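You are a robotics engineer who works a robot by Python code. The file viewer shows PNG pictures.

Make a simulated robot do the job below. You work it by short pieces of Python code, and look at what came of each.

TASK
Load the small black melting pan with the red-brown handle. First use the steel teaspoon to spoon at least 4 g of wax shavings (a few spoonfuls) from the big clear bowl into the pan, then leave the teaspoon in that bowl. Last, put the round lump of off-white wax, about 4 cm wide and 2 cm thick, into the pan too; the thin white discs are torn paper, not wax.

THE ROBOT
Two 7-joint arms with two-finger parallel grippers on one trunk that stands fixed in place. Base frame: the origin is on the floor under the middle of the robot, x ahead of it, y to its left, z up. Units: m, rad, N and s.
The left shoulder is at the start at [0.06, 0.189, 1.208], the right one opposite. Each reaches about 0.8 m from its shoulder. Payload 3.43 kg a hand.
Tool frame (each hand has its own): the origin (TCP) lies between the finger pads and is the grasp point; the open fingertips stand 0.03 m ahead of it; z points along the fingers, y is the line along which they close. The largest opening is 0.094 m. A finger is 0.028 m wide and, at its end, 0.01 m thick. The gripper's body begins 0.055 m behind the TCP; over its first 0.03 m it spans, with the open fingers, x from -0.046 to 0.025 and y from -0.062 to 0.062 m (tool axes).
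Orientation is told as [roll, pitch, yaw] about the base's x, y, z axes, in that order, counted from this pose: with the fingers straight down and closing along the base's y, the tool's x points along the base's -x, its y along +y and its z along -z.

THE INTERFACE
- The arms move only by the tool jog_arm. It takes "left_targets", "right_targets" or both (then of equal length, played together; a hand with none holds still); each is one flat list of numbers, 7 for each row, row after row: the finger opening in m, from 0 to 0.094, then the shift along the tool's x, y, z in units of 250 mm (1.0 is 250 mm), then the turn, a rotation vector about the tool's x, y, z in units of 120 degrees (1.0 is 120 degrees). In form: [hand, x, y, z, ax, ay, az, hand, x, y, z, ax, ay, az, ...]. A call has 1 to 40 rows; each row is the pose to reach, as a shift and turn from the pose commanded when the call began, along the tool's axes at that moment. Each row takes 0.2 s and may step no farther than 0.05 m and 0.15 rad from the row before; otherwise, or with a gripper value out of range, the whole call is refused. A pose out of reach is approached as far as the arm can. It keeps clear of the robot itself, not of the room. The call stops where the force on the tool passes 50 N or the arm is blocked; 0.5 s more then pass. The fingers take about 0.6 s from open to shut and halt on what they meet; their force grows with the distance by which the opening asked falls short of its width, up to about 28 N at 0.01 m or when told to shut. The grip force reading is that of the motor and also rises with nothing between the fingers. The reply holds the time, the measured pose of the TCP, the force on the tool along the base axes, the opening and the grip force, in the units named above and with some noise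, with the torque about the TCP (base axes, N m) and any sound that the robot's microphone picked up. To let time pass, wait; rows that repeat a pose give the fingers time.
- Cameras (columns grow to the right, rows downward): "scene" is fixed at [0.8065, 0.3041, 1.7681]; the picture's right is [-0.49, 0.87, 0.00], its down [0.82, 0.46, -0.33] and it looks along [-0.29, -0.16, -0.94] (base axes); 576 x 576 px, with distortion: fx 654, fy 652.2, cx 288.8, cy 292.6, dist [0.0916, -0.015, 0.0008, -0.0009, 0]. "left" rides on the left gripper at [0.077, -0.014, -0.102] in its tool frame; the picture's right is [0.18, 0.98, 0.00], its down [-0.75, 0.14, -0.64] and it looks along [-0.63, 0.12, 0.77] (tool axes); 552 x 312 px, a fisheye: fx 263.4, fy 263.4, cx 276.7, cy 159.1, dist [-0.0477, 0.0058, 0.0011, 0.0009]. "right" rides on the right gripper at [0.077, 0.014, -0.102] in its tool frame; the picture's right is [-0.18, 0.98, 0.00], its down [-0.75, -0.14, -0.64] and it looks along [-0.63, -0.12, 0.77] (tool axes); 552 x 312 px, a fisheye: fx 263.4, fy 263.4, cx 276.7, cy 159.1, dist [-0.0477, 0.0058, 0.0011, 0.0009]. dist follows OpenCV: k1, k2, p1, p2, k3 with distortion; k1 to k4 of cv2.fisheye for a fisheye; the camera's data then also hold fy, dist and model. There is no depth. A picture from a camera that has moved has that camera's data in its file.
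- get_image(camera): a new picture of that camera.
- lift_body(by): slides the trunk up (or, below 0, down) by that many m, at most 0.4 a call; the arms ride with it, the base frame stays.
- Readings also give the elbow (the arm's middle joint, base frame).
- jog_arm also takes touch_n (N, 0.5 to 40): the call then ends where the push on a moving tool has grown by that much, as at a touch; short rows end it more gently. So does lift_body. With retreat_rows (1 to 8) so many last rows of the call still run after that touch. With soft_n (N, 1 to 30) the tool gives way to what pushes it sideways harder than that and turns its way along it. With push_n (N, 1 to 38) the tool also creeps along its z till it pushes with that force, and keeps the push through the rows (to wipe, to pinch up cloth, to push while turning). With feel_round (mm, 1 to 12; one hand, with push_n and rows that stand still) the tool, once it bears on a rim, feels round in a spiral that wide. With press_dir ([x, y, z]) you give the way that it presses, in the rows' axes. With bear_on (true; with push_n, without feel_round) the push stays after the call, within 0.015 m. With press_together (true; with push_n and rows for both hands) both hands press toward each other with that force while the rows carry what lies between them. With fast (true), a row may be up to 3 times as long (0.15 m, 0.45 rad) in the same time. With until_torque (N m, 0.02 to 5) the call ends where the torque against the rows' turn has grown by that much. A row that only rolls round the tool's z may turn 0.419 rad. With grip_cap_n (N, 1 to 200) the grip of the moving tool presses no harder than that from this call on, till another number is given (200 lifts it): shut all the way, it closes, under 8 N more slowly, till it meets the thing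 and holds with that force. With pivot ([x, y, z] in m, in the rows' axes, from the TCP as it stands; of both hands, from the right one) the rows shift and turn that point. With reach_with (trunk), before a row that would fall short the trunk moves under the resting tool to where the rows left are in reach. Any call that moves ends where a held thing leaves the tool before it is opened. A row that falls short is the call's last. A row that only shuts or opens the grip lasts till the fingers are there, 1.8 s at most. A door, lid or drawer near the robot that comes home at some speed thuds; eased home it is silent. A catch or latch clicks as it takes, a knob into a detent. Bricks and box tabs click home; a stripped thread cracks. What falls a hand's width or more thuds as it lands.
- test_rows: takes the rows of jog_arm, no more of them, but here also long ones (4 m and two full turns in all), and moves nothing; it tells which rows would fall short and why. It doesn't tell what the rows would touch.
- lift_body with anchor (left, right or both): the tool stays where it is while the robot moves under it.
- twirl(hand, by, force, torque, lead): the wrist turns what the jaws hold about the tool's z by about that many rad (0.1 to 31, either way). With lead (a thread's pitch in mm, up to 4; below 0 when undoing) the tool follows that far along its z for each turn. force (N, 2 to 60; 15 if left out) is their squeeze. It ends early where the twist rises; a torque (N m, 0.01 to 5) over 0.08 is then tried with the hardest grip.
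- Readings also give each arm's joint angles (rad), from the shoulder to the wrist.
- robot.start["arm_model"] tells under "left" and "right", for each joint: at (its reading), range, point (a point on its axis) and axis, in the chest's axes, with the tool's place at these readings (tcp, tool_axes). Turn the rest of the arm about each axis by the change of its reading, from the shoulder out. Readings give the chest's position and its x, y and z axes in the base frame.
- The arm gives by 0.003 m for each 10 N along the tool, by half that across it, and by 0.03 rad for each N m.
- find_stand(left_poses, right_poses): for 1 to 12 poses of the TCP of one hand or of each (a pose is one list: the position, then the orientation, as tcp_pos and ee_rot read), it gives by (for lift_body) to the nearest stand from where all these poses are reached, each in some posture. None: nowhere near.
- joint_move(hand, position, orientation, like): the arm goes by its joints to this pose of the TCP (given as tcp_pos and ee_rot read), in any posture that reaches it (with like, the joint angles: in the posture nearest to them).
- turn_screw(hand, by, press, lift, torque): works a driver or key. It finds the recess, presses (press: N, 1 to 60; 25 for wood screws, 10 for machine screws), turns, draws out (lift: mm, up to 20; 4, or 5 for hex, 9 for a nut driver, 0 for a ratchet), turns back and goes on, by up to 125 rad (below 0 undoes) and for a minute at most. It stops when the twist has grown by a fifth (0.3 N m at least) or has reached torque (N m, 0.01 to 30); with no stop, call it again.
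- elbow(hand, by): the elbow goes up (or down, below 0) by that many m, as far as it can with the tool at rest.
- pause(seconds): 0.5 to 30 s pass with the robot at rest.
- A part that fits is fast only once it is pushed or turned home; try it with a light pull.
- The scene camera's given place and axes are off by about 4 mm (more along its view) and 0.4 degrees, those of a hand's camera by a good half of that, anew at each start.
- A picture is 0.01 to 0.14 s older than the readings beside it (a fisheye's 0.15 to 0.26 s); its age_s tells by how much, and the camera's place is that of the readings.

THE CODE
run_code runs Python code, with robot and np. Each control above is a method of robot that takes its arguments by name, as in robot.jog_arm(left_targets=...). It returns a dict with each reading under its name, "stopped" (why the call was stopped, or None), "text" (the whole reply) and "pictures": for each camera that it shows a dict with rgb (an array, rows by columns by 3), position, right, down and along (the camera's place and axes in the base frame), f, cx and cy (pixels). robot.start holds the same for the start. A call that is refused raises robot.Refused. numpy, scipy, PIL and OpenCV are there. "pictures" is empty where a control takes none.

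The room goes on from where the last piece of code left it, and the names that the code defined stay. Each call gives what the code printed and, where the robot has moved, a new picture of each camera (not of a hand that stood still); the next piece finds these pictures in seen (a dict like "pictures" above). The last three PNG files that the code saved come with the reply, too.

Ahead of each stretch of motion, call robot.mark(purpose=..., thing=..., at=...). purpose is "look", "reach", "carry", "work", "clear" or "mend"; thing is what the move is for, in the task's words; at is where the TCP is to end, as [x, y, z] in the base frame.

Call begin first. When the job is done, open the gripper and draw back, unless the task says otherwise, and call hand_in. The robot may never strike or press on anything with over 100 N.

Request:
begin()

```text
The code runs in /workdir/runs/start0.
time_s: 0.0
left_tcp_pos: [0.4291, 0.4026, 1.0437]
left_ee_rot: [-0.003, 0.002, 0.0]
left_force: [0.9, -0.6, 0.2]
left_ft_torque: [-0.02, 0.01, 0.03]
left_grip_width: 0.094
left_grip_force: 0.0
left_joint angles: [0.524, 0.524, 0.295, 1.595, 0.0, 0.728, -0.524]
left_elbow: [0.2506, 0.2971, 1.4321]
right_tcp_pos: [0.4387, 0.0026, 1.0464]
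right_ee_rot: [-0.001, 0.003, 0.003]
right_force: [0.5, 0.1, 0.2]
right_ft_torque: [0.02, 0.02, 0.0]
right_grip_width: 0.094
right_grip_force: 0.1
right_joint angles: [-0.469, 0.372, 0.578, 1.414, 0.0, 0.778, 0.469]
right_elbow: [0.2454, -0.0933, 1.4205]
trunk travel left (down, up): [-0.78, 0.21]
chest position: [0.0013, 0.0012, 1.2082]
chest axes: [[1.0, 0.0, -0.0017], [0.0, 1.0, -0.0012], [0.0017, 0.0012, 1.0]]
at 0 s; pictures: scene, right, left
```

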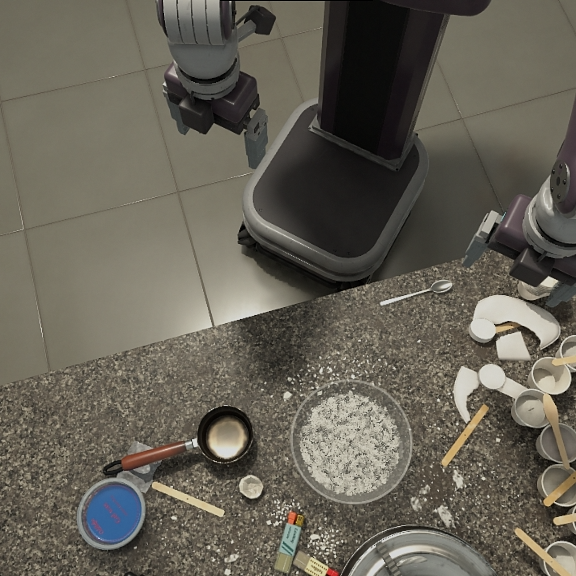

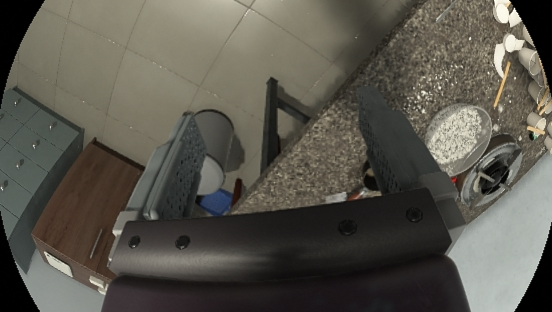

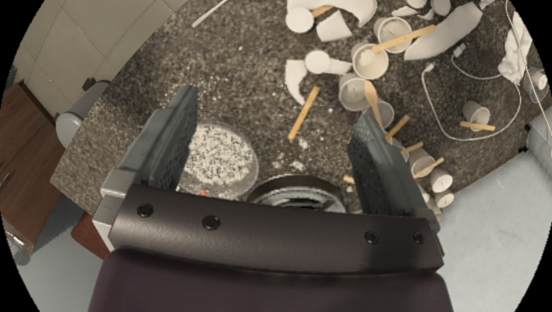

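```python
import cv2, json
from PIL import Image
S=robot.start
print(S.keys())
print(json.dumps(S['arm_model'],default=lambda x: np.array(x).tolist()))
for k,p in S['pictures'].items():
    print(k,{a:(b if a!='rgb' else b.shape) for a,b in p.items()})
def crop(p,box,s,name):
    im=Image.fromarray(p['rgb'] if isinstance(p,dict) else p).crop(box)
    im=im.resize((int(im.width*s),int(im.height*s)),Image.BICUBIC); im.save(name)
P0=S['pictures']
crop(P0['scene'],(360,250,576,466),5,'a.png')
crop(P0['left'],(150,0,450,200),4,'b.png')
crop(P0['scene'],(60,330,430,576),3,'c.png')
```

```text
dict_keys(['stopped', 'text', 'time_s', 'left_tcp_pos', 'left_ee_rot', 'left_force', 'left_ft_torque', 'left_grip_width', 'left_grip_force', 'left_joint angles', 'left_elbow', 'right_tcp_pos', 'right_ee_rot', 'right_force', 'right_ft_torque', 'right_grip_width', 'right_grip_force', 'right_joint angles', 'right_elbow', 'trunk travel left (down, up)', 'chest position', 'chest axes', 'pictures', 'arm_model'])
{"left": {"at": [0.52395, 0.5236, 0.29444, 1.59558, 0.00017, 0.72728, -0.52412], "range": [[-2.25147, 2.25147], [-0.31416, 2.70526], [-0.45379, 1.65806], [0.03491, 2.56563], [-2.86234, 2.86234], [-2.00713, 0.95993], [-3.00197, 3.00197]], "point": [[0.0581, 0.1875, -0.0993], [0.0579, 0.1874, 0.0007], [0.1264, 0.227, 0.1384], [0.2471, 0.2967, 0.2219], [0.3195, 0.3385, 0.1805], [0.4257, 0.3999, 0.0435], [0.4259, 0.4, -0.0265]], "axis": [[-0.0017, -0.0012, 1.0], [-0.5003, 0.8659, 0.0002], [-0.5003, 0.8659, 0.0002], [-0.5003, 0.8659, 0.0002], [-0.5773, -0.3337, 0.7452], [-0.5004, 0.8658, 0.0], [-0.0024, -0.0014, 1.0]], "slides": [false, false, false, false, false, false, false], "tcp": [0.4262, 0.4002, -0.1615], "tool_axes": [[-1.0, 0.0, -0.0024], [0.0, 1.0, 0.0014], [0.0024, 0.0014, -1.0]]},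 "right": {"at": [-0.46897, 0.37193, 0.57683, 1.41441, 0.0, 0.77772, 0.4688], "range": [[-2.25147, 2.25147], [-0.31416, 2.70526], [-0.45379, 1.65806], [0.03491, 2.56563], [-2.86234, 2.86234], [-2.00713, 0.95993], [-3.00197, 3.00197]], "point": [[0.0581, -0.1901, -0.0997], [0.0579, -0.1902, 0.0003], [0.1091, -0.1643, 0.1483], [0.2422, -0.097, 0.2129], [0.3185, -0.0583, 0.1759], [0.4339, 0.0002, 0.0452], [0.4341, 0.0003, -0.0248]], "axis": [[0.0017, 0.0012, -1.0], [-0.4519, 0.8921, 0.0003], [-0.4519, 0.8921, 0.0003], [-0.4519, 0.8921, 0.0003], [0.6277, 0.3182, -0.7105], [-0.4519, 0.8921, 0.0003], [0.0025, 0.0015, -1.0]], "slides": [false, false, false, false, false, false, false], "tcp": [0.4344, 0.0005, -0.1598], "tool_axes": [[-1.0, 0.0, -0.0025], [0.0, 1.0, 0.0015], [0.0025, 0.0015, -1.0]]}}
scene {'position': array([0.8065, 0.3041, 1.7681]), 'right': array([-0.4886,  0.8725,  0.    ]), 'down': array([ 0.8232,  0.4609, -0.3316]), 'along': array([-0.2893, -0.162 , -0.9434]), 'f': 654.0, 'cx': 288.8, 'cy': 292.6, 'fy': 652.2, 'dist': array([ 0.0916, -0.015 ,  0.0008, -0.0009,  0.    ]), 'model': 'radial', 'age_s': 0.026, 'rgb': (576, 576, 3)}
right {'position': array([0.3616, 0.0173, 1.1471]), 'right': array([ 0.185 ,  0.9827, -0.001 ]), 'down': array([ 0.754 , -0.1413,  0.6415]), 'along': array([ 0.6302, -0.1194, -0.7671]), 'f': 263.4, 'cx': 276.7, 'cy': 159.1, 'fy': 263.4, 'dist': array([-0.0477,  0.0058,  0.0011,  0.0009]), 'model': 'fisheye', 'age_s': 0.215, 'rgb': (312, 552, 3)}
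left {'position': array([0.3531, 0.3872, 1.1455]), 'right': array([-0.1831,  0.9831, -0.0012]), 'down': array([0.7546, 0.1413, 0.6409]), 'along': array([ 0.6302,  0.1164, -0.7677]), 'f': 263.4, 'cx': 276.7, 'cy': 159.1, 'fy': 263.4, 'dist': array([-0.0477,  0.0058,  0.0011,  0.0009]), 'model': 'fisheye', 'age_s': 0.217, 'rgb': (312, 552, 3)}
at 0 s; pictures: a.png, b.png, c.png
```

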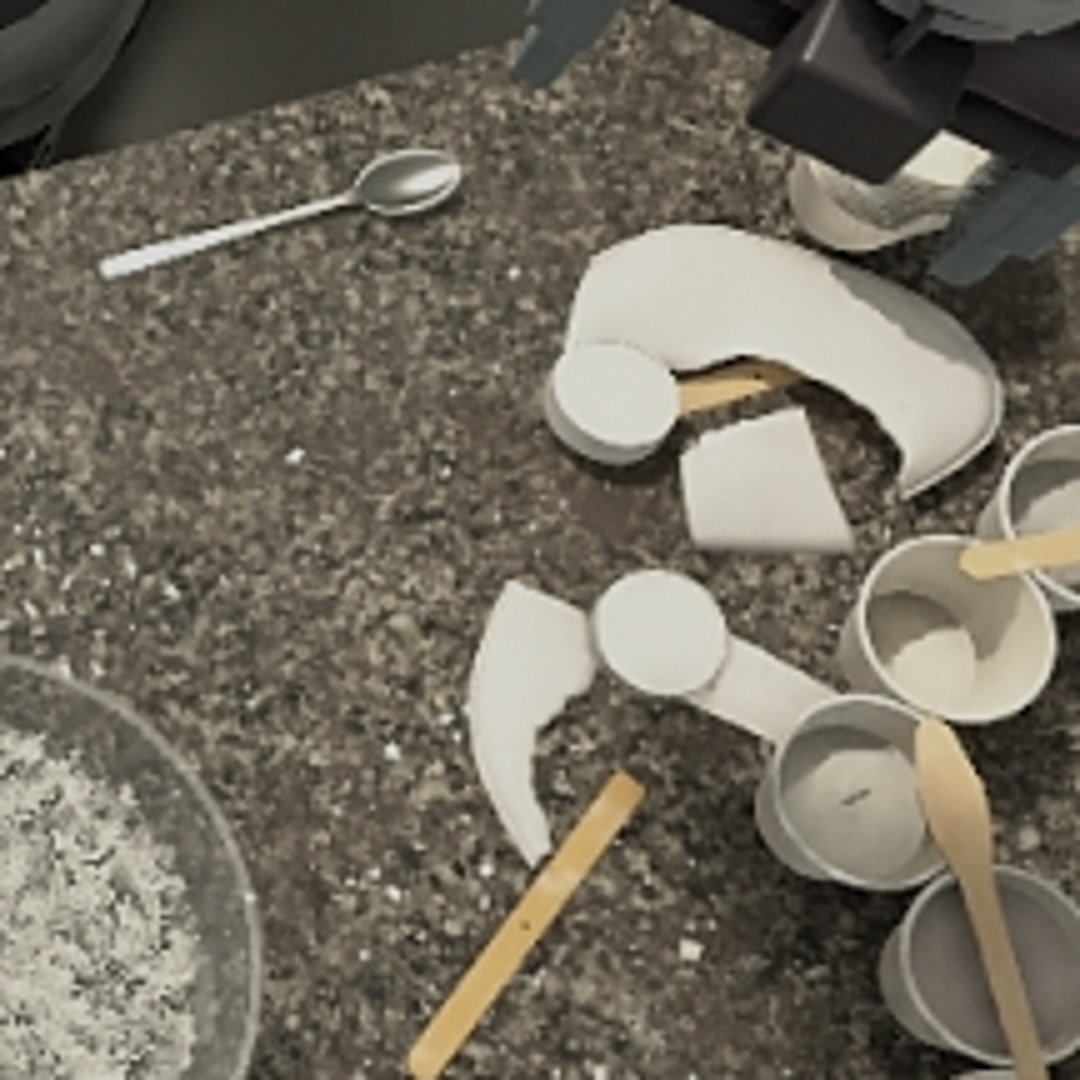

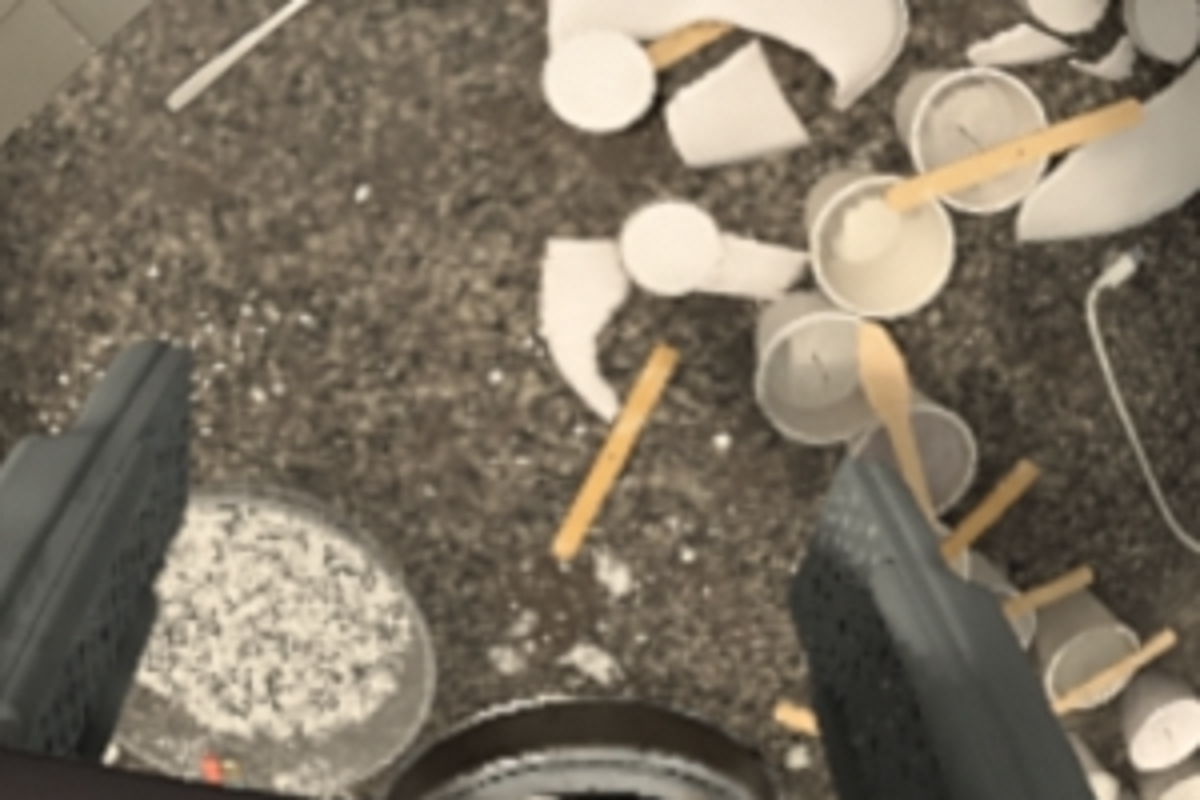

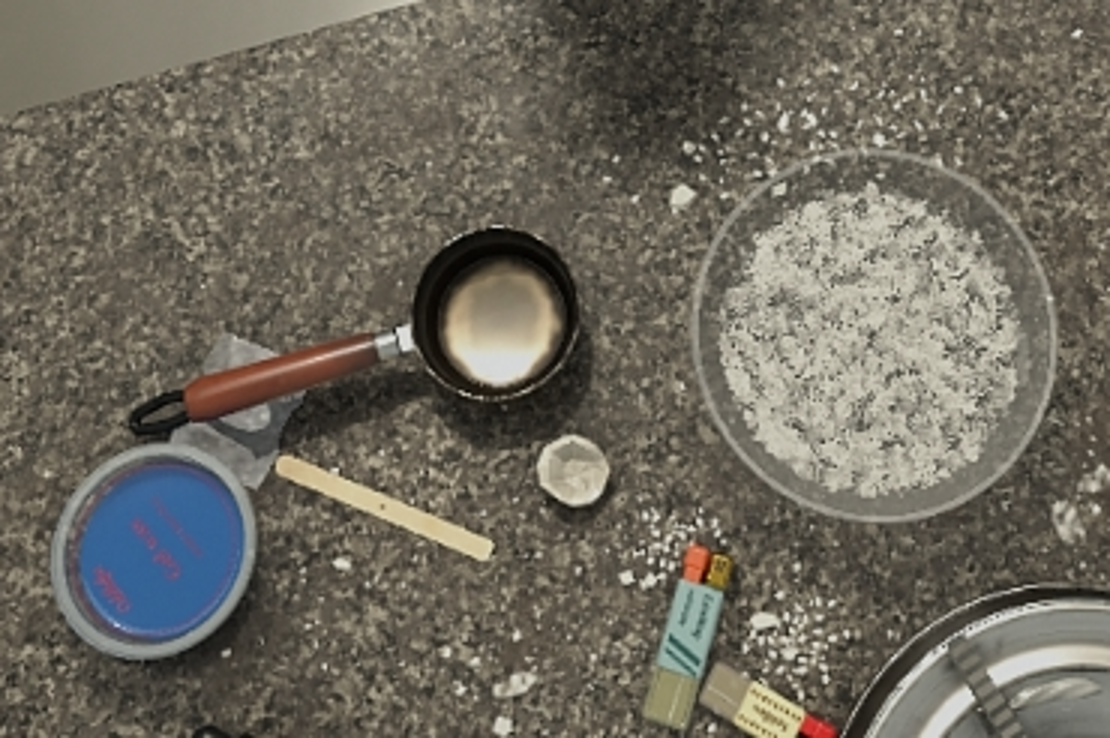

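```python
from scipy.spatial.transform import Rotation as Rot
def Kof(p): return np.array([[p['f'],0,p['cx']],[0,p['fy'],p['cy']],[0,0,1.]])
def Rc(p):
    M=np.array([p['right'],p['down'],p['along']]).T
    u,s,vt=np.linalg.svd(M); return u@vt
def ray(p,uv):
    uv=np.array(uv,float).reshape(-1,1,2)
    if p['model']=='fisheye':
        n=cv2.fisheye.undistortPoints(uv,Kof(p),np.array(p['dist'],float))
    else:
        n=cv2.undistortPoints(uv,Kof(p),np.array(p['dist'],float))
    n=n.reshape(-1,2); d=np.c_[n,np.ones(len(n))]@Rc(p).T
    d/=np.linalg.norm(d,axis=1)[:,None]
    return d if len(d)>1 else d[0]
def proj(p,X):
    X=np.array(X,float).reshape(-1,3)
    c=(X-p['position'])@Rc(p)
    if p['model']=='fisheye':
        uv,_=cv2.fisheye.projectPoints(c.reshape(-1,1,3),np.zeros(3),np.zeros(3),Kof(p),np.array(p['dist'],float))
    else:
        uv,_=cv2.projectPoints(c.reshape(-1,1,3),np.zeros(3),np.zeros(3),Kof(p),np.array(p['dist'],float))
    uv=uv.reshape(-1,2); return uv if len(uv)>1 else uv[0]
def onz(p,uv,z):
    d=np.atleast_2d(ray(p,uv)); o=np.array(p['position']); r=o+d*((z-o[2])/d[:,2])[:,None]
    return r if len(r)>1 else r[0]
def tri(obs):
    A=np.zeros((3,3));b=np.zeros(3)
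    for p,uv in obs:
        d=ray(p,uv);M=np.eye(3)-np.outer(d,d);A+=M;b+=M@p['position']
    X=np.linalg.solve(A,b)
    return X,[np.round(proj(p,X)-uv,1) for p,uv in obs]
np.set_printoptions(precision=4,suppress=True,linewidth=160)
def avg(cam,n=8):
    ps=[robot.get_image(camera=cam)['pictures'][cam] for i in range(n)]
    p=dict(ps[-1]); p['rgb']=np.clip(np.mean([q['rgb'].astype(float) for q in ps],0)+.5,0,255).astype(np.uint8)
    for k in('position','right','down','along'): p[k]=np.mean([q[k] for q in ps],0)
    return p
sc0=avg('scene');l0=avg('left');r0=avg('right')
def cuv(x,y,box,s): return np.array([(x+.5)/s-.5+box[0],(y+.5)/s-.5+box[1]])
A_=lambda x,y:cuv(x,y,(360,250),5); B_=lambda x,y:cuv(x,y,(150,0),4); C_=lambda x,y:cuv(x,y,(60,330),3)
for n,a,b in [('spoon end',(102,270),(172,105)),('crumb',(294,456),(362,192)),('crumb2',(391,750),(496,376)),('crumb3',(690,948),(721,439)),('stick1',(630,780),(668,349)),('stick2',(418,1072),(562,558)),('disc1',(660,630),(670,247)),('disc2',(615,395),(598,80))]:
    print(n,tri([(sc0,A_(*a)),(l0,B_(*b))]))
crop(sc0,(370,265,470,315),12,'a.png')
crop(r0,(340,0,552,240),5,'b.png')
crop(sc0,(180,370,420,520),5,'c.png')
```

```text
spoon end (array([0.4396, 0.2709, 0.7519]), [array([0.8, 1. ]), array([-1.2, -0.5])])
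crumb (array([0.467 , 0.3511, 0.7571]), [array([0.4, 0.4]), array([-0.5, -0.2])])
crumb2 (array([0.537 , 0.416 , 0.7568]), [array([-0.1, -0.1]), array([0.1, 0. ])])
crumb3 (array([0.5473, 0.5168, 0.7562]), [array([-1.1, -0.3]), array([0.9, 0.2])])
stick1 (array([0.5102, 0.4819, 0.759 ]), [array([-0.5, -0.2]), array([0.4, 0.1])])
stick2 (array([0.6206, 0.4619, 0.758 ]), [array([-0.5, -0.2]), array([0.4, 0.1])])
disc1 (array([0.4651, 0.4703, 0.7661]), [array([-0.5, -0.2]), array([0.5, 0.1])])
disc2 (array([0.4055, 0.428 , 0.7743]), [array([0., 0.]), array([-0., -0.])])
at 0 s; pictures: a.png, b.png, c.png
```

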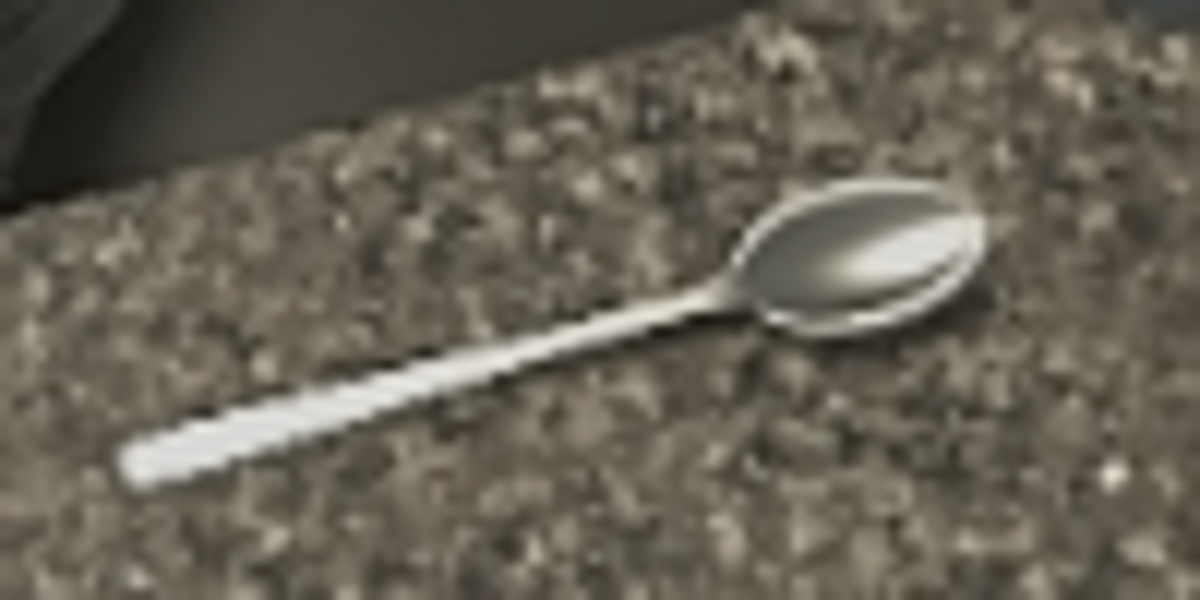

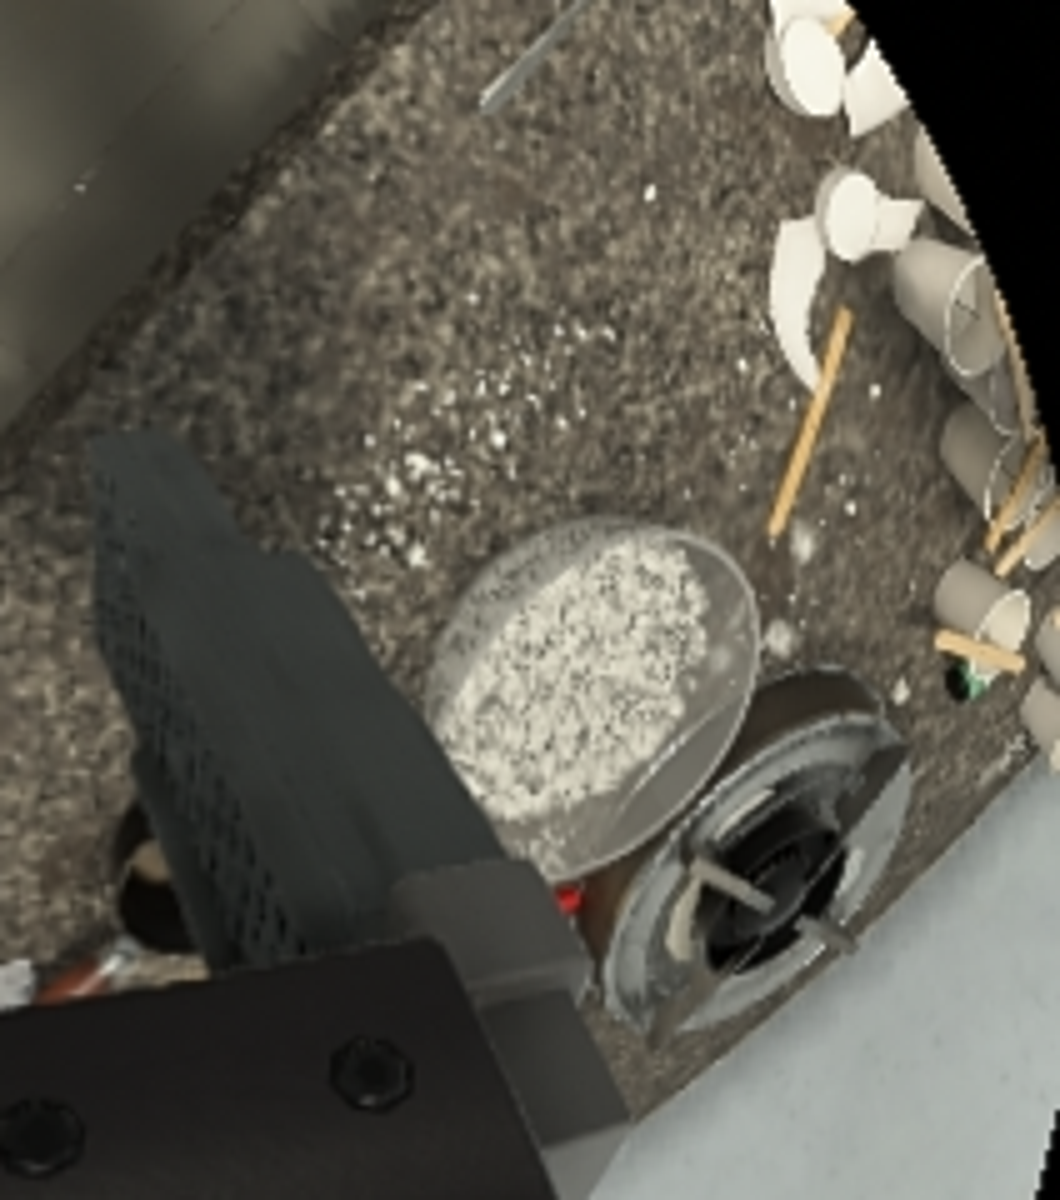

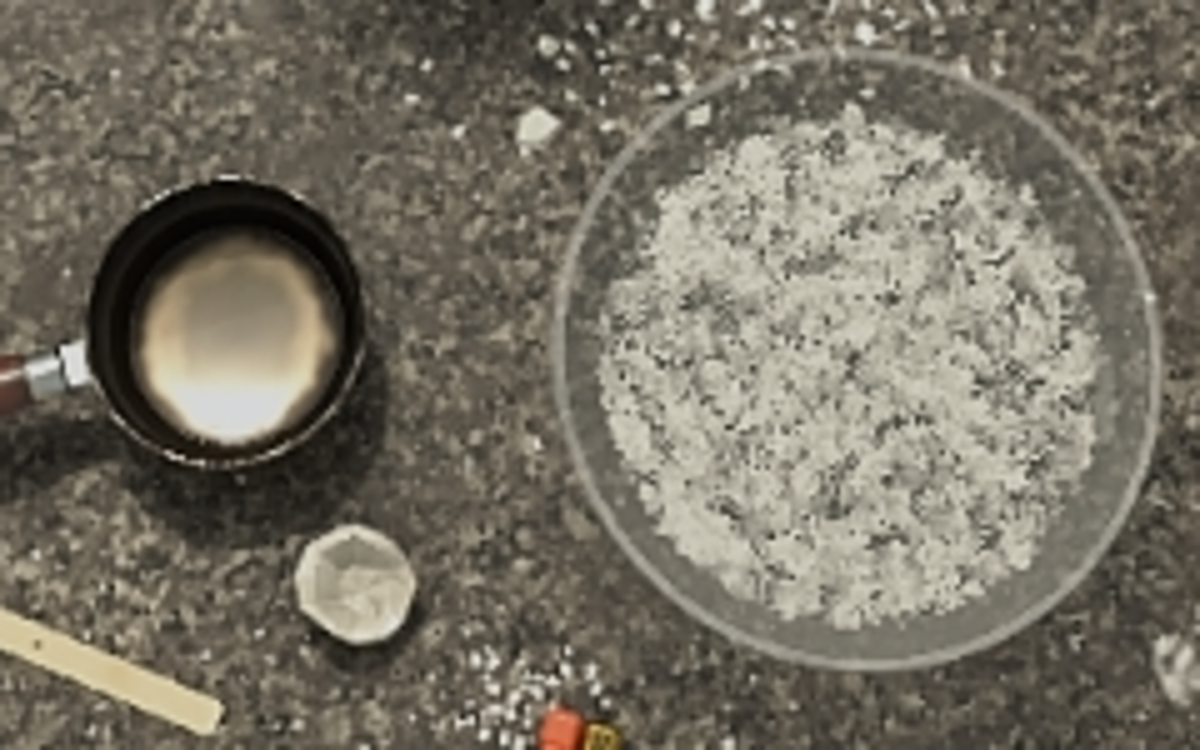

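```python
from scipy.optimize import least_squares
D_=lambda x,y:cuv(x,y,(370,265),12); E_=lambda x,y:cuv(x,y,(340,0),5); F_=lambda x,y:cuv(x,y,(180,370),5)
for n,a,b,c in [('spoon end',(102,270),(172,105),(485,107)),('crumb',(294,456),(362,192),(650,191)),('crumb2',(391,750),(496,376),(742,364)),('crumb3',(690,948),(721,439),(875,390)),('stick1',(630,780),(668,349),(845,312)),('stick2',(418,1072),(562,558),(773,535))]:
    print(n,tri([(sc0,A_(*a)),(l0,B_(*b)),(r0,E_(*c))]), tri([(l0,B_(*b)),(r0,E_(*c))])[0])
def fitcirc(obs,x0):
    def res(x):
        r=[]
        for p,uvs in obs:
            X=onz(p,uvs,x[2]); r+=list(np.hypot(X[:,0]-x[0],X[:,1]-x[1])-x[3])
        return r
    s=least_squares(res,x0); return s.x,np.std(s.fun)
rim_s=[F_(*q) for q in [(558,340),(600,195),(700,95),(850,52),(1000,95),(1110,205),(1158,370),(1110,530),(1000,630),(865,667),(720,625),(605,515)]]
rim_r=[E_(*q) for q in [(605,518),(700,537),(752,610),(745,710),(690,795),(600,865),(440,660),(500,565)]]
rim_l=[B_(*q) for q in [(220,487),(330,522),(405,590),(433,680),(400,755)]]
print('rim',fitcirc([(sc0,rim_s),(r0,rim_r),(l0,rim_l)],[.68,.33,.82,.09]))
w_s=[F_(*q) for q in [(603,350),(660,200),(750,135),(860,120),(980,165),(1070,265),(1098,400),(1035,545),(950,605),(850,622),(730,585),(650,505)]]
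w_r=[E_(*q) for q in [(640,540),(690,560),(708,620),(680,710),(600,785),(510,818),(440,730),(500,635),(570,570)]]
w_l=[B_(*q) for q in [(220,503),(320,530),(390,585),(410,640),(370,705),(280,738),(190,715)]]
print('wax',fitcirc([(sc0,w_s),(r0,w_r),(l0,w_l)],[.68,.33,.80,.07]))
print('spoon',[onz(sc0,D_(*q),z) for q,z in [((122,468),.757),((735,290),.762),((987,228),.763),((845,180),.763),((880,330),.763)]])
pan=[F_(*q) for q in [(87,330),(130,215),(225,177),(320,215),(366,320),(325,425),(225,468),(125,425)]]
for z in(.79,.8,.81):
    X=onz(sc0,pan,z);print(z,X.mean(0),np.linalg.norm(X-X.mean(0),axis=1))
print('lump',onz(sc0,[F_(*q) for q in [(355,584),(296,584),(416,584),(355,524),(355,645)]],.772))
print('pan handle',onz(sc0,[C_(130,422),C_(410,338)],.8))
print('edge',onz(sc0,[(0,385),(215,326),(455,260)],.755))
print('stove',onz(sc0,[(345,570),(415,527),(490,570)],.82))
```

```text
spoon end (array([0.4402, 0.2711, 0.7531]), [array([0.8, 1.1]), array([-1.4, -0. ]), array([-0. , -0.6])]) [0.4412 0.2726 0.7508]
crumb (array([0.4675, 0.3507, 0.7551]), [array([-0.2,  0.8]), array([-0.7, -0.3]), array([ 0.4, -0.4])]) [0.4687 0.3516 0.7527]
crumb2 (array([0.5379, 0.4157, 0.7551]), [array([-0.8,  0.5]), array([-0.2,  0. ]), array([ 0.5, -0.5])]) [0.5394 0.4162 0.753 ]
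crumb3 (array([0.5486, 0.5166, 0.7548]), [array([-1.8,  0.4]), array([0.4, 0.4]), array([ 0.5, -0.7])]) [0.55   0.5164 0.7531]
stick1 (array([0.5115, 0.4818, 0.7558]), [array([-1.5,  0.8]), array([-0.1, -0. ]), array([ 0.7, -0.7])]) [0.5136 0.4828 0.7526]
stick2 (array([0.6219, 0.4615, 0.7554]), [array([-1.5,  0.6]), array([-0. , -0.2]), array([ 0.7, -0.5])]) [0.6246 0.4623 0.7525]
rim (array([0.6639, 0.3242, 0.8075, 0.0878]), np.float64(0.003938395178484124))
wax (array([0.6653, 0.3278, 0.7884, 0.0694]), np.float64(0.003509009311957565))
spoon [array([0.4407, 0.2687, 0.757 ]), array([0.3791, 0.3297, 0.762 ]), array([0.3548, 0.3555, 0.763 ]), array([0.3578, 0.3359, 0.763 ]), array([0.3753, 0.3491, 0.763 ])]
0.79 [0.7442 0.1616 0.79  ] [0.0404 0.0425 0.0419 0.0407 0.0411 0.0422 0.0416 0.0406]
0.8 [0.7448 0.163  0.8   ] [0.04   0.0421 0.0415 0.0403 0.0407 0.0417 0.0412 0.0402]
0.81 [0.7455 0.1645 0.81  ] [0.0396 0.0417 0.0411 0.0399 0.0403 0.0413 0.0408 0.0398]
lump [[0.7887 0.2307 0.772 ]
 [0.797  0.2157 0.772 ]
 [0.7801 0.2462 0.772 ]
 [0.7744 0.2222 0.772 ]
 [0.803  0.2392 0.772 ]]
pan handle [[0.8707 0.0392 0.8   ]
 [0.775  0.1337 0.8   ]]
edge [[ 0.8439 -0.1831  0.755 ]
 [ 0.6037  0.0544  0.755 ]
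 [ 0.3105  0.343   0.755 ]]
stove [[0.8184 0.3958 0.82  ]
 [0.7253 0.4536 0.82  ]
 [0.7238 0.5602 0.82  ]]
at 0 s; pictures: none, as the robot has not moved
```

```python
crop(r0,(100,70,480,240),3.5,'a.png')
crop(sc0,(140,0,300,180),6,'b.png')
def overlay(p,box,s,curves,name=None):
    im=Image.fromarray(p['rgb']).crop(box); im=np.array(im.resize((int(im.width*s),int(im.height*s)),Image.BICUBIC))
    cols=[(255,0,0),(0,255,0),(0,128,255),(255,0,255),(255,255,0),(0,255,255)]
    for i,c in enumerate(curves):
        uv=np.atleast_2d(proj(p,c)); q=(uv-np.array(box[:2])+.5)*s-.5
        for a in q:
            if np.all(np.abs(a)<1e4): cv2.circle(im,(int(round(a[0])),int(round(a[1]))),2,cols[i%6],-1)
    if name: Image.fromarray(im).save(name)
    return im
def circ(x,n=48):
    t=np.linspace(0,2*np.pi,n,endpoint=False); return np.c_[x[0]+x[3]*np.cos(t),x[1]+x[3]*np.sin(t),np.full(n,x[2])]
cs=[circ([.6639,.3242,.8075,.0878]),circ([.6653,.3278,.7884,.0694]),circ([.666,.325,.825,.087])]
Image.fromarray(np.hstack([overlay(sc0,(280,370,420,510),4,cs),overlay(r0,(410,90,510,190),5.6,cs),overlay(l0,(170,110,270,210),5.6,cs)])).save('c.png')
```

```text
at 0 s; pictures: a.png, b.png, c.png
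```

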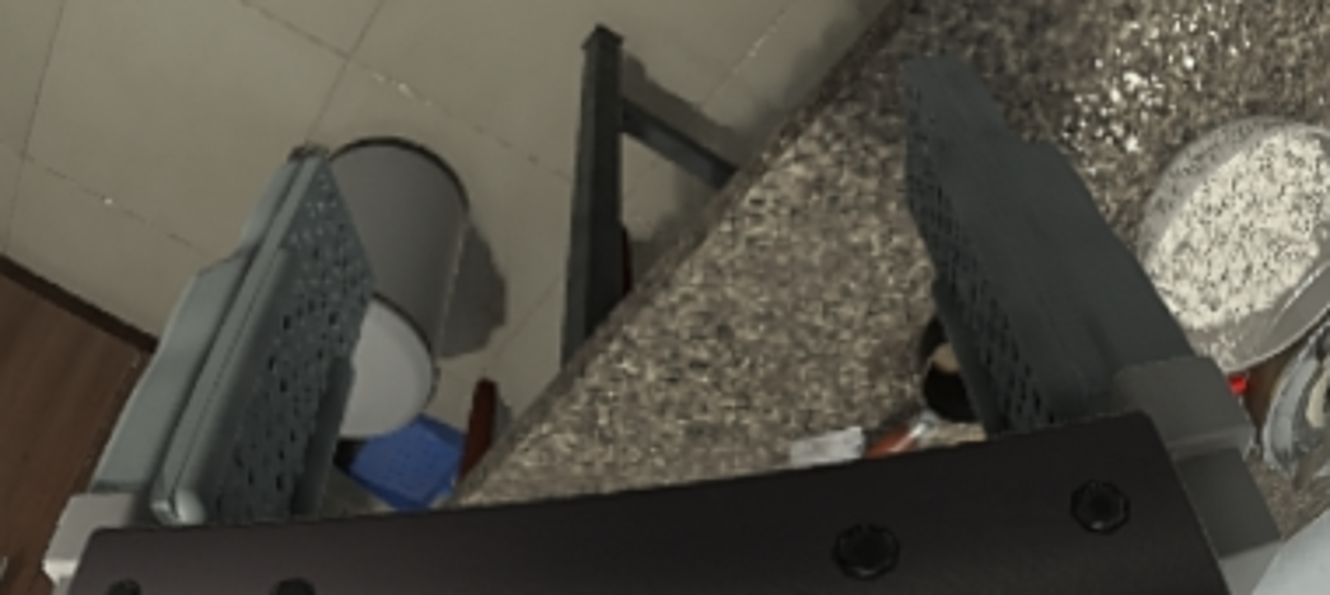

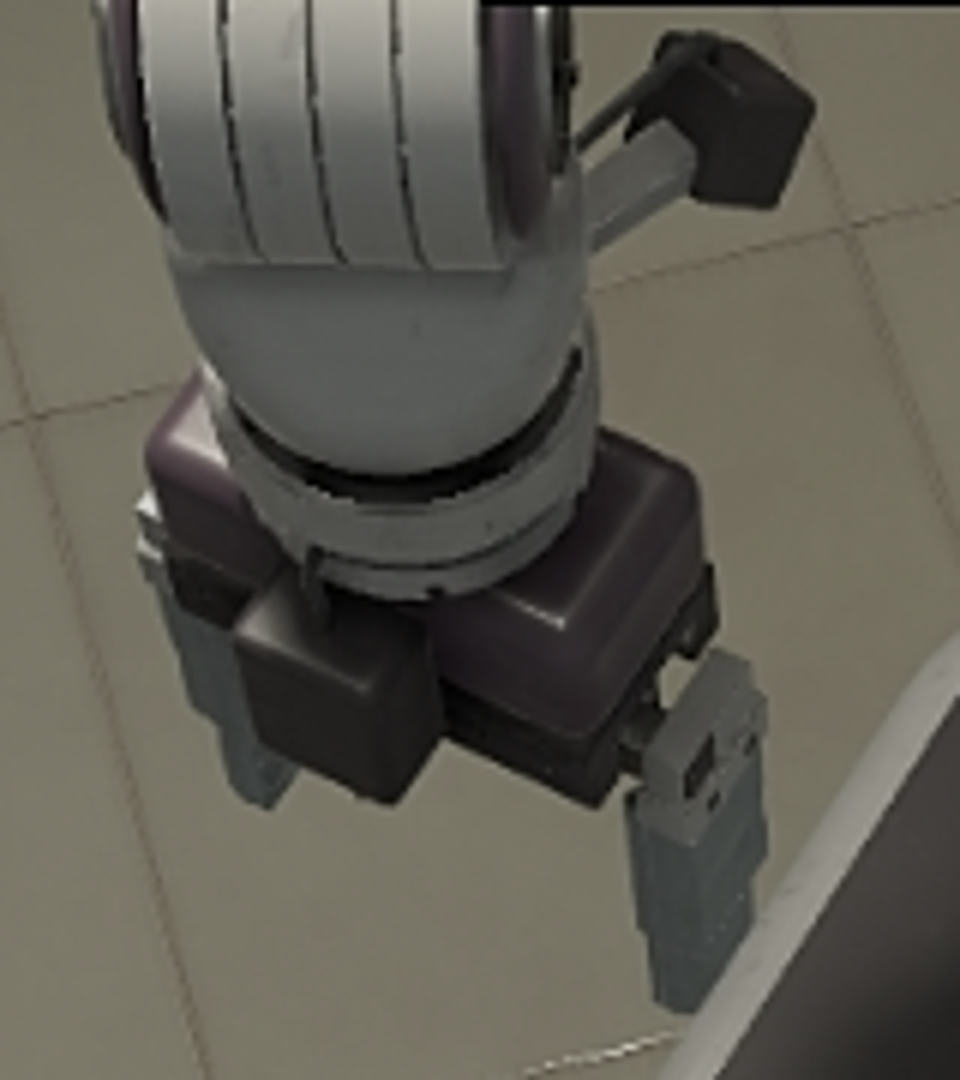

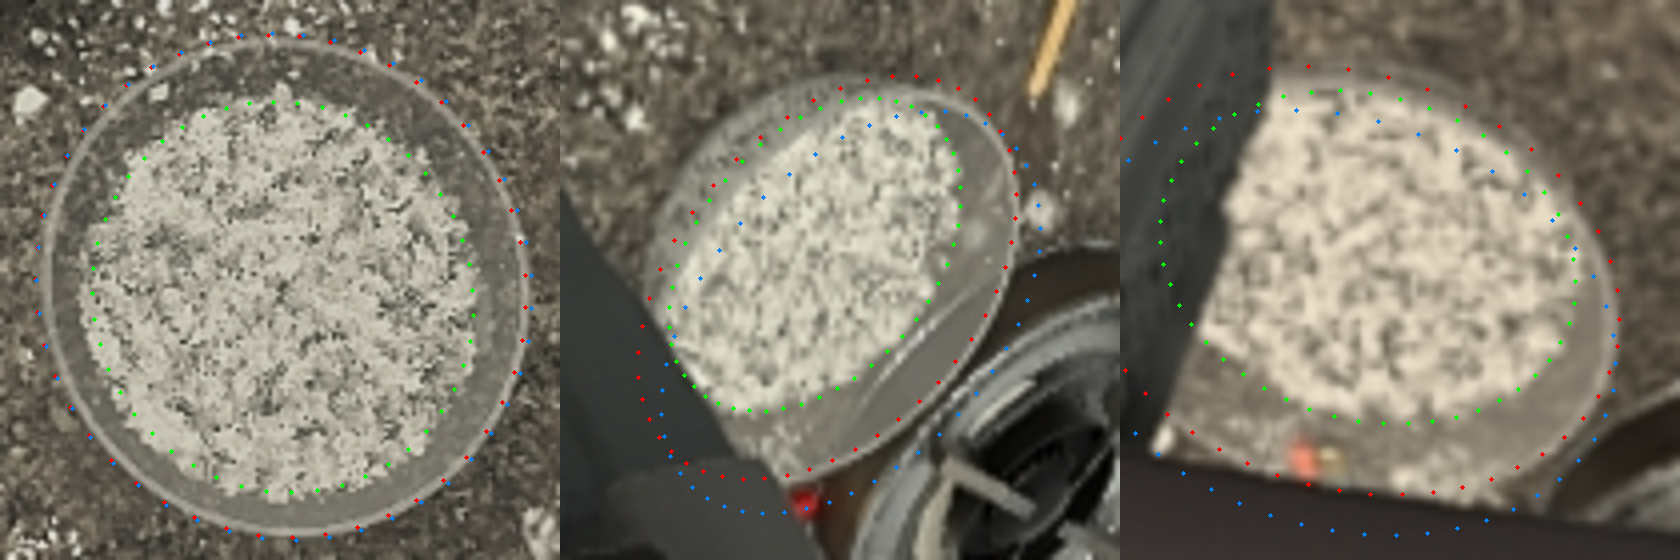

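```python
R0=np.diag([-1.,1,-1])
def Rrpy(r): return Rot.from_euler('xyz',r).as_matrix()@R0
def rpyR(R): return Rot.from_matrix(R@R0.T).as_euler('xyz')
G_=lambda x,y:cuv(x,y,(100,70),3.5)
Rt=Rrpy(S['right_ee_rot']);pt=np.array(S['right_tcp_pos'])
for sy,pts in((-.047,[(328,155),(374,295),(283,250),(200,500),(355,370),(322,505)]),(.047,[(903,63),(908,200),(935,270),(988,432),(1058,420)])):
    for q in pts:
        o=Rt.T@(r0['position']-pt); d=Rt.T@ray(r0,G_(*q)); print(q,o+d*(sy-o[1])/d[1])
AM=S['arm_model']['left']; qa=np.array(AM['at']); rng=np.array(AM['range']); JP=np.array(AM['point']); JA=np.array(AM['axis']); JA/=np.linalg.norm(JA,axis=1)[:,None]
CH=np.array(S['chest position']); CA=np.array(S['chest axes']).T
def fk(q,dz=0,full=False):
    R=np.eye(3);t=np.zeros(3);pts=[]
    for i in range(7):
        pts.append(R@JP[i]+t)
        Ri=Rot.from_rotvec(JA[i]*(q[i]-qa[i])).as_matrix()
        t=R@(JP[i]-Ri@JP[i])+t; R=R@Ri
    p=CA@(R@np.array(AM['tcp'])+t)+CH+[0,0,dz]; Rr=CA@R@np.array(AM['tool_axes']).T
    if full: return p,Rr,np.array(pts)@CA.T+CH+[0,0,dz]
    return p,Rr
print(fk(qa))
def ik(p,R,q0,dz=0):
    def res(q):
        a,b=fk(q,dz); return np.r_[(a-p)*10,Rot.from_matrix(b@R.T).as_rotvec()*2,(q-q0)*0.01]
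    s=least_squares(res,np.clip(q0,rng[:,0]+.031,rng[:,1]-.031),bounds=(rng[:,0]+.03,rng[:,1]-.03))
    return s.x,np.linalg.norm(s.fun[:3])/10,np.linalg.norm(s.fun[3:6])/2
d2r=np.pi/180
for beta in(20,30,35,40,45):
    R=Rrpy([0,-beta*d2r,135*d2r]); p=np.array([.43,.28,.755])-R@[.01,0,.03]
    print(beta,p,R[:,2])
    for dz in(0,-.1,.05): print('  ',dz,ik(p,R,np.array([0.1,.9,.5,1.2,-.5,.7,2.2]),dz))
    print(robot.find_stand(left_poses=[list(p)+list(rpyR(R))])['text'])
```

```text
(328, 155) [ 0.0137 -0.047   0.0288]
(374, 295) [-0.013 -0.047  0.024]
(283, 250) [ 0.0135 -0.047   0.0022]
(200, 500) [ 0.01   -0.047  -0.0412]
(355, 370) [-0.0142 -0.047   0.0058]
(322, 505) [-0.0155 -0.047  -0.0216]
(903, 63) [0.0147 0.047  0.025 ]
(908, 200) [-0.0103  0.047   0.024 ]
(935, 270) [-0.012   0.047   0.0069]
(988, 432) [-0.0163  0.047  -0.023 ]
(1058, 420) [ 0.0066  0.047  -0.0421]
(array([0.4272, 0.4012, 1.0455]), array([[-1.    ,  0.    ,  0.0007],
       [-0.    ,  1.    ,  0.0002],
       [-0.0007,  0.0002, -1.    ]]))
20 [0.4306 0.2794 0.7866] [-0.2418  0.2418 -0.9397]
   0 (array([ 0.0978,  1.1265,  0.5832,  1.0745, -0.4611,  0.6362,  2.6692]), np.float64(1.424164376570183e-06), np.float64(2.2305322780757893e-05))
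   -0.1 (array([ 0.0978,  0.8125,  0.5912,  1.3034, -0.4197,  0.706 ,  2.6164]), np.float64(1.6367692199991056e-06), np.float64(1.9148054756791058e-05))
   0.05 (array([ 0.0978,  1.3198,  0.5288,  0.9405, -0.4641,  0.6319,  2.6729]), np.float64(2.5369090192031587e-06), np.float64(2.228649133114864e-05))
by: -0.1
30 [0.4345 0.2755 0.786 ] [-0.3536  0.3536 -0.866 ]
   0 (array([ 0.0324,  1.2703,  0.4746,  0.9598, -0.4948,  0.8763,  2.7281]), np.float64(2.784386850707712e-06), np.float64(2.557625075471707e-05))
   -0.1 (array([ 0.0324,  0.9371,  0.5239,  1.1886, -0.4745,  0.9251,  2.6954]), np.float64(9.073980816360555e-07), np.float64(1.9190735935394172e-05))
   0.05 (array([ 0.0324,  1.4815,  0.393 ,  0.8182, -0.4902,  0.8868,  2.7208]), np.float64(5.4908406598143385e-06), np.float64(3.516327179632589e-05))
by: -0.1
35 [0.4364 0.2736 0.7853] [-0.4056  0.4056 -0.8192]
   0 (array([ 0.0047,  1.6163, -0.1832,  1.3039, -0.5323,  0.9299,  2.7872]), np.float64(0.00043109766232644236), np.float64(0.004758178967349218))
   -0.1 (array([ 0.0062,  1.32  , -0.2079,  1.6051, -0.5297,  0.9299,  2.7763]), np.float64(0.0019565899839860536), np.float64(0.021817036733883948))
   0.05 (array([ 0.0059,  1.7872, -0.2068,  1.1414, -0.5299,  0.9299,  2.7785]), np.float64(0.0017084136556038663), np.float64(0.017912806895044733))
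by: -0.2
40 [0.4382 0.2718 0.7844] [-0.4545  0.4545 -0.766 ]
   0 (array([-0.0144,  1.6336, -0.2128,  1.3392, -0.576 ,  0.9299,  2.837 ]), np.float64(0.006456629338762161), np.float64(0.0724419985466484))
   -0.1 (array([-0.013 ,  1.3303, -0.2132,  1.624 , -0.5748,  0.9299,  2.8269]), np.float64(0.007829697759297354), np.float64(0.08855067127280519))
   0.05 (array([-0.0132,  1.7893, -0.2133,  1.1688, -0.5733,  0.9299,  2.8278]), np.float64(0.007934676590159517), np.float64(0.08502624064488339))
by: -0.2
45 [0.44   0.27   0.7833] [-0.5     0.5    -0.7071]
   0 (array([-0.031 ,  1.6371, -0.2139,  1.3588, -0.6153,  0.9299,  2.8796]), np.float64(0.012426243074422224), np.float64(0.14185394366164872))
   -0.1 (array([-0.0298,  1.3387, -0.214 ,  1.6397, -0.6155,  0.9299,  2.8705]), np.float64(0.013660667920562957), np.float64(0.15680898615820368))
   0.05 (array([-0.0298,  1.7895, -0.214 ,  1.1916, -0.6123,  0.9299,  2.87  ]), np.float64(0.014075684912289355), np.float64(0.1539651804176558))
by: -0.3
at 0 s; pictures: scene
```

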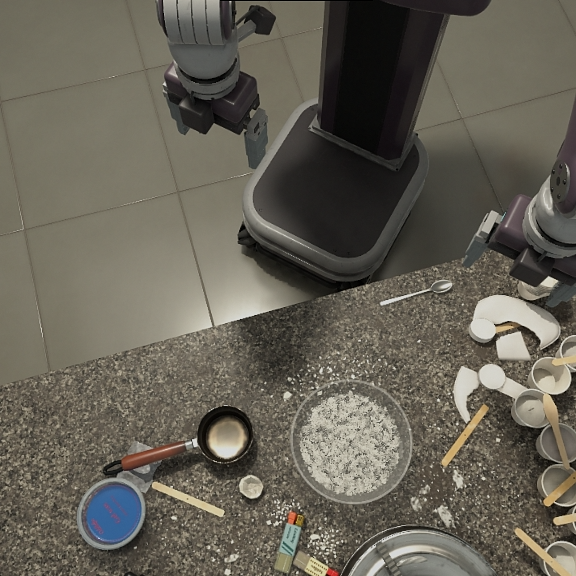

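```python
sc0=avg('scene',16);l0=avg('left',12);r0=avg('right',12)
def ortho(p,o,u,v,nu,nv,res):
    a,b=np.meshgrid(np.arange(nu),np.arange(nv))
    X=np.array(o)+a[...,None]*res*np.array(u)+b[...,None]*res*np.array(v)
    uv=proj(p,X.reshape(-1,3)).reshape(nv,nu,2).astype(np.float32)
    return cv2.remap(p['rgb'],uv[...,0],uv[...,1],cv2.INTER_CUBIC)
su=np.array([-.7034,.7108,0]);sv=np.array([.7108,.7034,0]);se=np.array([.4407,.2687,.754])
o=se-su*.05-sv*.03
ims=[ortho(p,o,su,sv,1000,400,.0002) for p in(sc0,l0,r0)]
Image.fromarray(np.vstack(ims)).save('a.png')
```

```text
at 0 s; pictures: a.png
```

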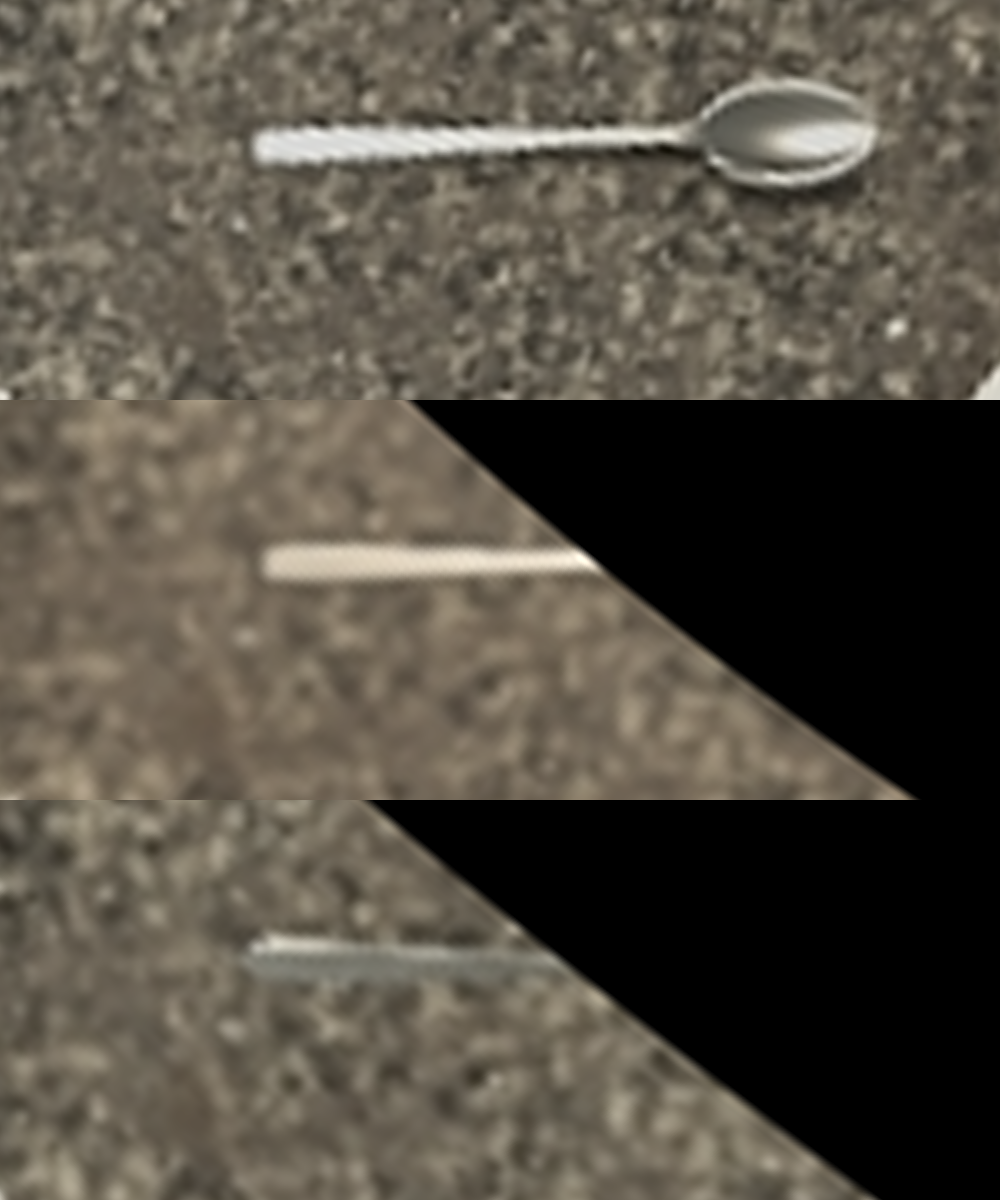

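```python
g=robot.get_image(camera='left');print(g.keys());print(g['text'])
from scipy.spatial.transform import Slerp, RotationSpline
from scipy.interpolate import PchipInterpolator, CubicSpline
def meas(r): return np.array(r['left_tcp_pos']),Rrpy(r['left_ee_rot'])
def path(wps,dp=.035,da=.13,ease=True,nmin=2):
    # wps: list of (p,R,w), first is the present one
    P=np.array([w[0] for w in wps]);Rs=Rot.from_matrix([w[1] for w in wps]);W=np.array([w[2] for w in wps])
    seg=np.maximum(np.linalg.norm(np.diff(P,axis=0),axis=1)/dp,(Rs[:-1].inv()*Rs[1:]).magnitude()/da)+1e-6
    s=np.r_[0,np.cumsum(seg)]
    fp=PchipInterpolator(s,P);fr=Slerp(s,Rs)
    ss=np.linspace(0,s[-1],600);pp=fp(ss);rr=fr(ss)
    c=np.r_[0,np.cumsum(np.maximum(np.linalg.norm(np.diff(pp,axis=0),axis=1)/dp,(rr[:-1].inv()*rr[1:]).magnitude()/da)+1e-9)]
    n=nmin
    while True:
        v=np.ones(n)
        if ease:
            k=np.arange(n);v=np.minimum(1,np.minimum((k+1)/2.6,(n-k)/2.6))
        if v.sum()>=c[-1]: break
        n+=1
    t=np.clip(np.interp(np.cumsum(v)/v.sum()*c[-1],c,ss),0,s[-1])
    return [(fp(x),fr(x).as_matrix(),float(np.interp(x,s,W))) for x in t]
def rows(poses,base):
    out=[]
    for p,R,w in poses:
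        out+=[float(w)]+list(base[1].T@(p-base[0])/.25)+list(Rot.from_matrix(base[1].T@R).as_rotvec()/(120*d2r))
    return [float(x) for x in out]
def show(r):
    print('stopped:',r['stopped'],'t',r['time_s'],'p',r['left_tcp_pos'],'rpy',np.round(np.array(r['left_ee_rot'])/d2r,1),'F',r['left_force'],'T',r['left_ft_torque'],'w',r['left_grip_width'],r['left_grip_force'],'q',r['left_joint angles'],'chest',r['chest position'])
cur=[np.array([.4291,.4026,1.0437]),Rrpy([0,0,0]),.094]
def run(poses,**kw):
    global cur,last
    r=robot.jog_arm(left_targets=rows(poses,cur),**kw);last=r;show(r)
    m=meas(r)
    if r['stopped']: cur=[m[0],m[1],poses[-1][2]]
    else:
        cur=list(poses[-1]); print('  err',m[0]-cur[0],Rot.from_matrix(m[1]@cur[1].T).as_rotvec())
    return r
yaw_s=135.3*d2r
Rg=Rrpy([0,-30*d2r,yaw_s]);su=np.array([np.cos(yaw_s),np.sin(yaw_s),0])
corner=np.array([.013,0,.029])
se=np.array([.4415,.2705,.754])
pg=se+su*.012-Rg@corner
pre=pg-Rg[:,2]*.03+[0,0,.02]
mid=(np.array([.445,.31,.93]),Rrpy([0,-18*d2r,85*d2r]),.06)
ps=path([cur,mid,(pre,Rg,.036)],da=.14)
print(len(ps),pre,pg)
print(robot.test_rows(left_targets=rows(ps+[(pg,Rg,.036)],cur))['text'])
```

```text
dict_keys(['stopped', 'text', 'taken', 'pictures'])
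taken
19 [0.4459 0.2661 0.8316] [0.4353 0.2767 0.7856]
every row is in reach
at 0 s; pictures: scene
```

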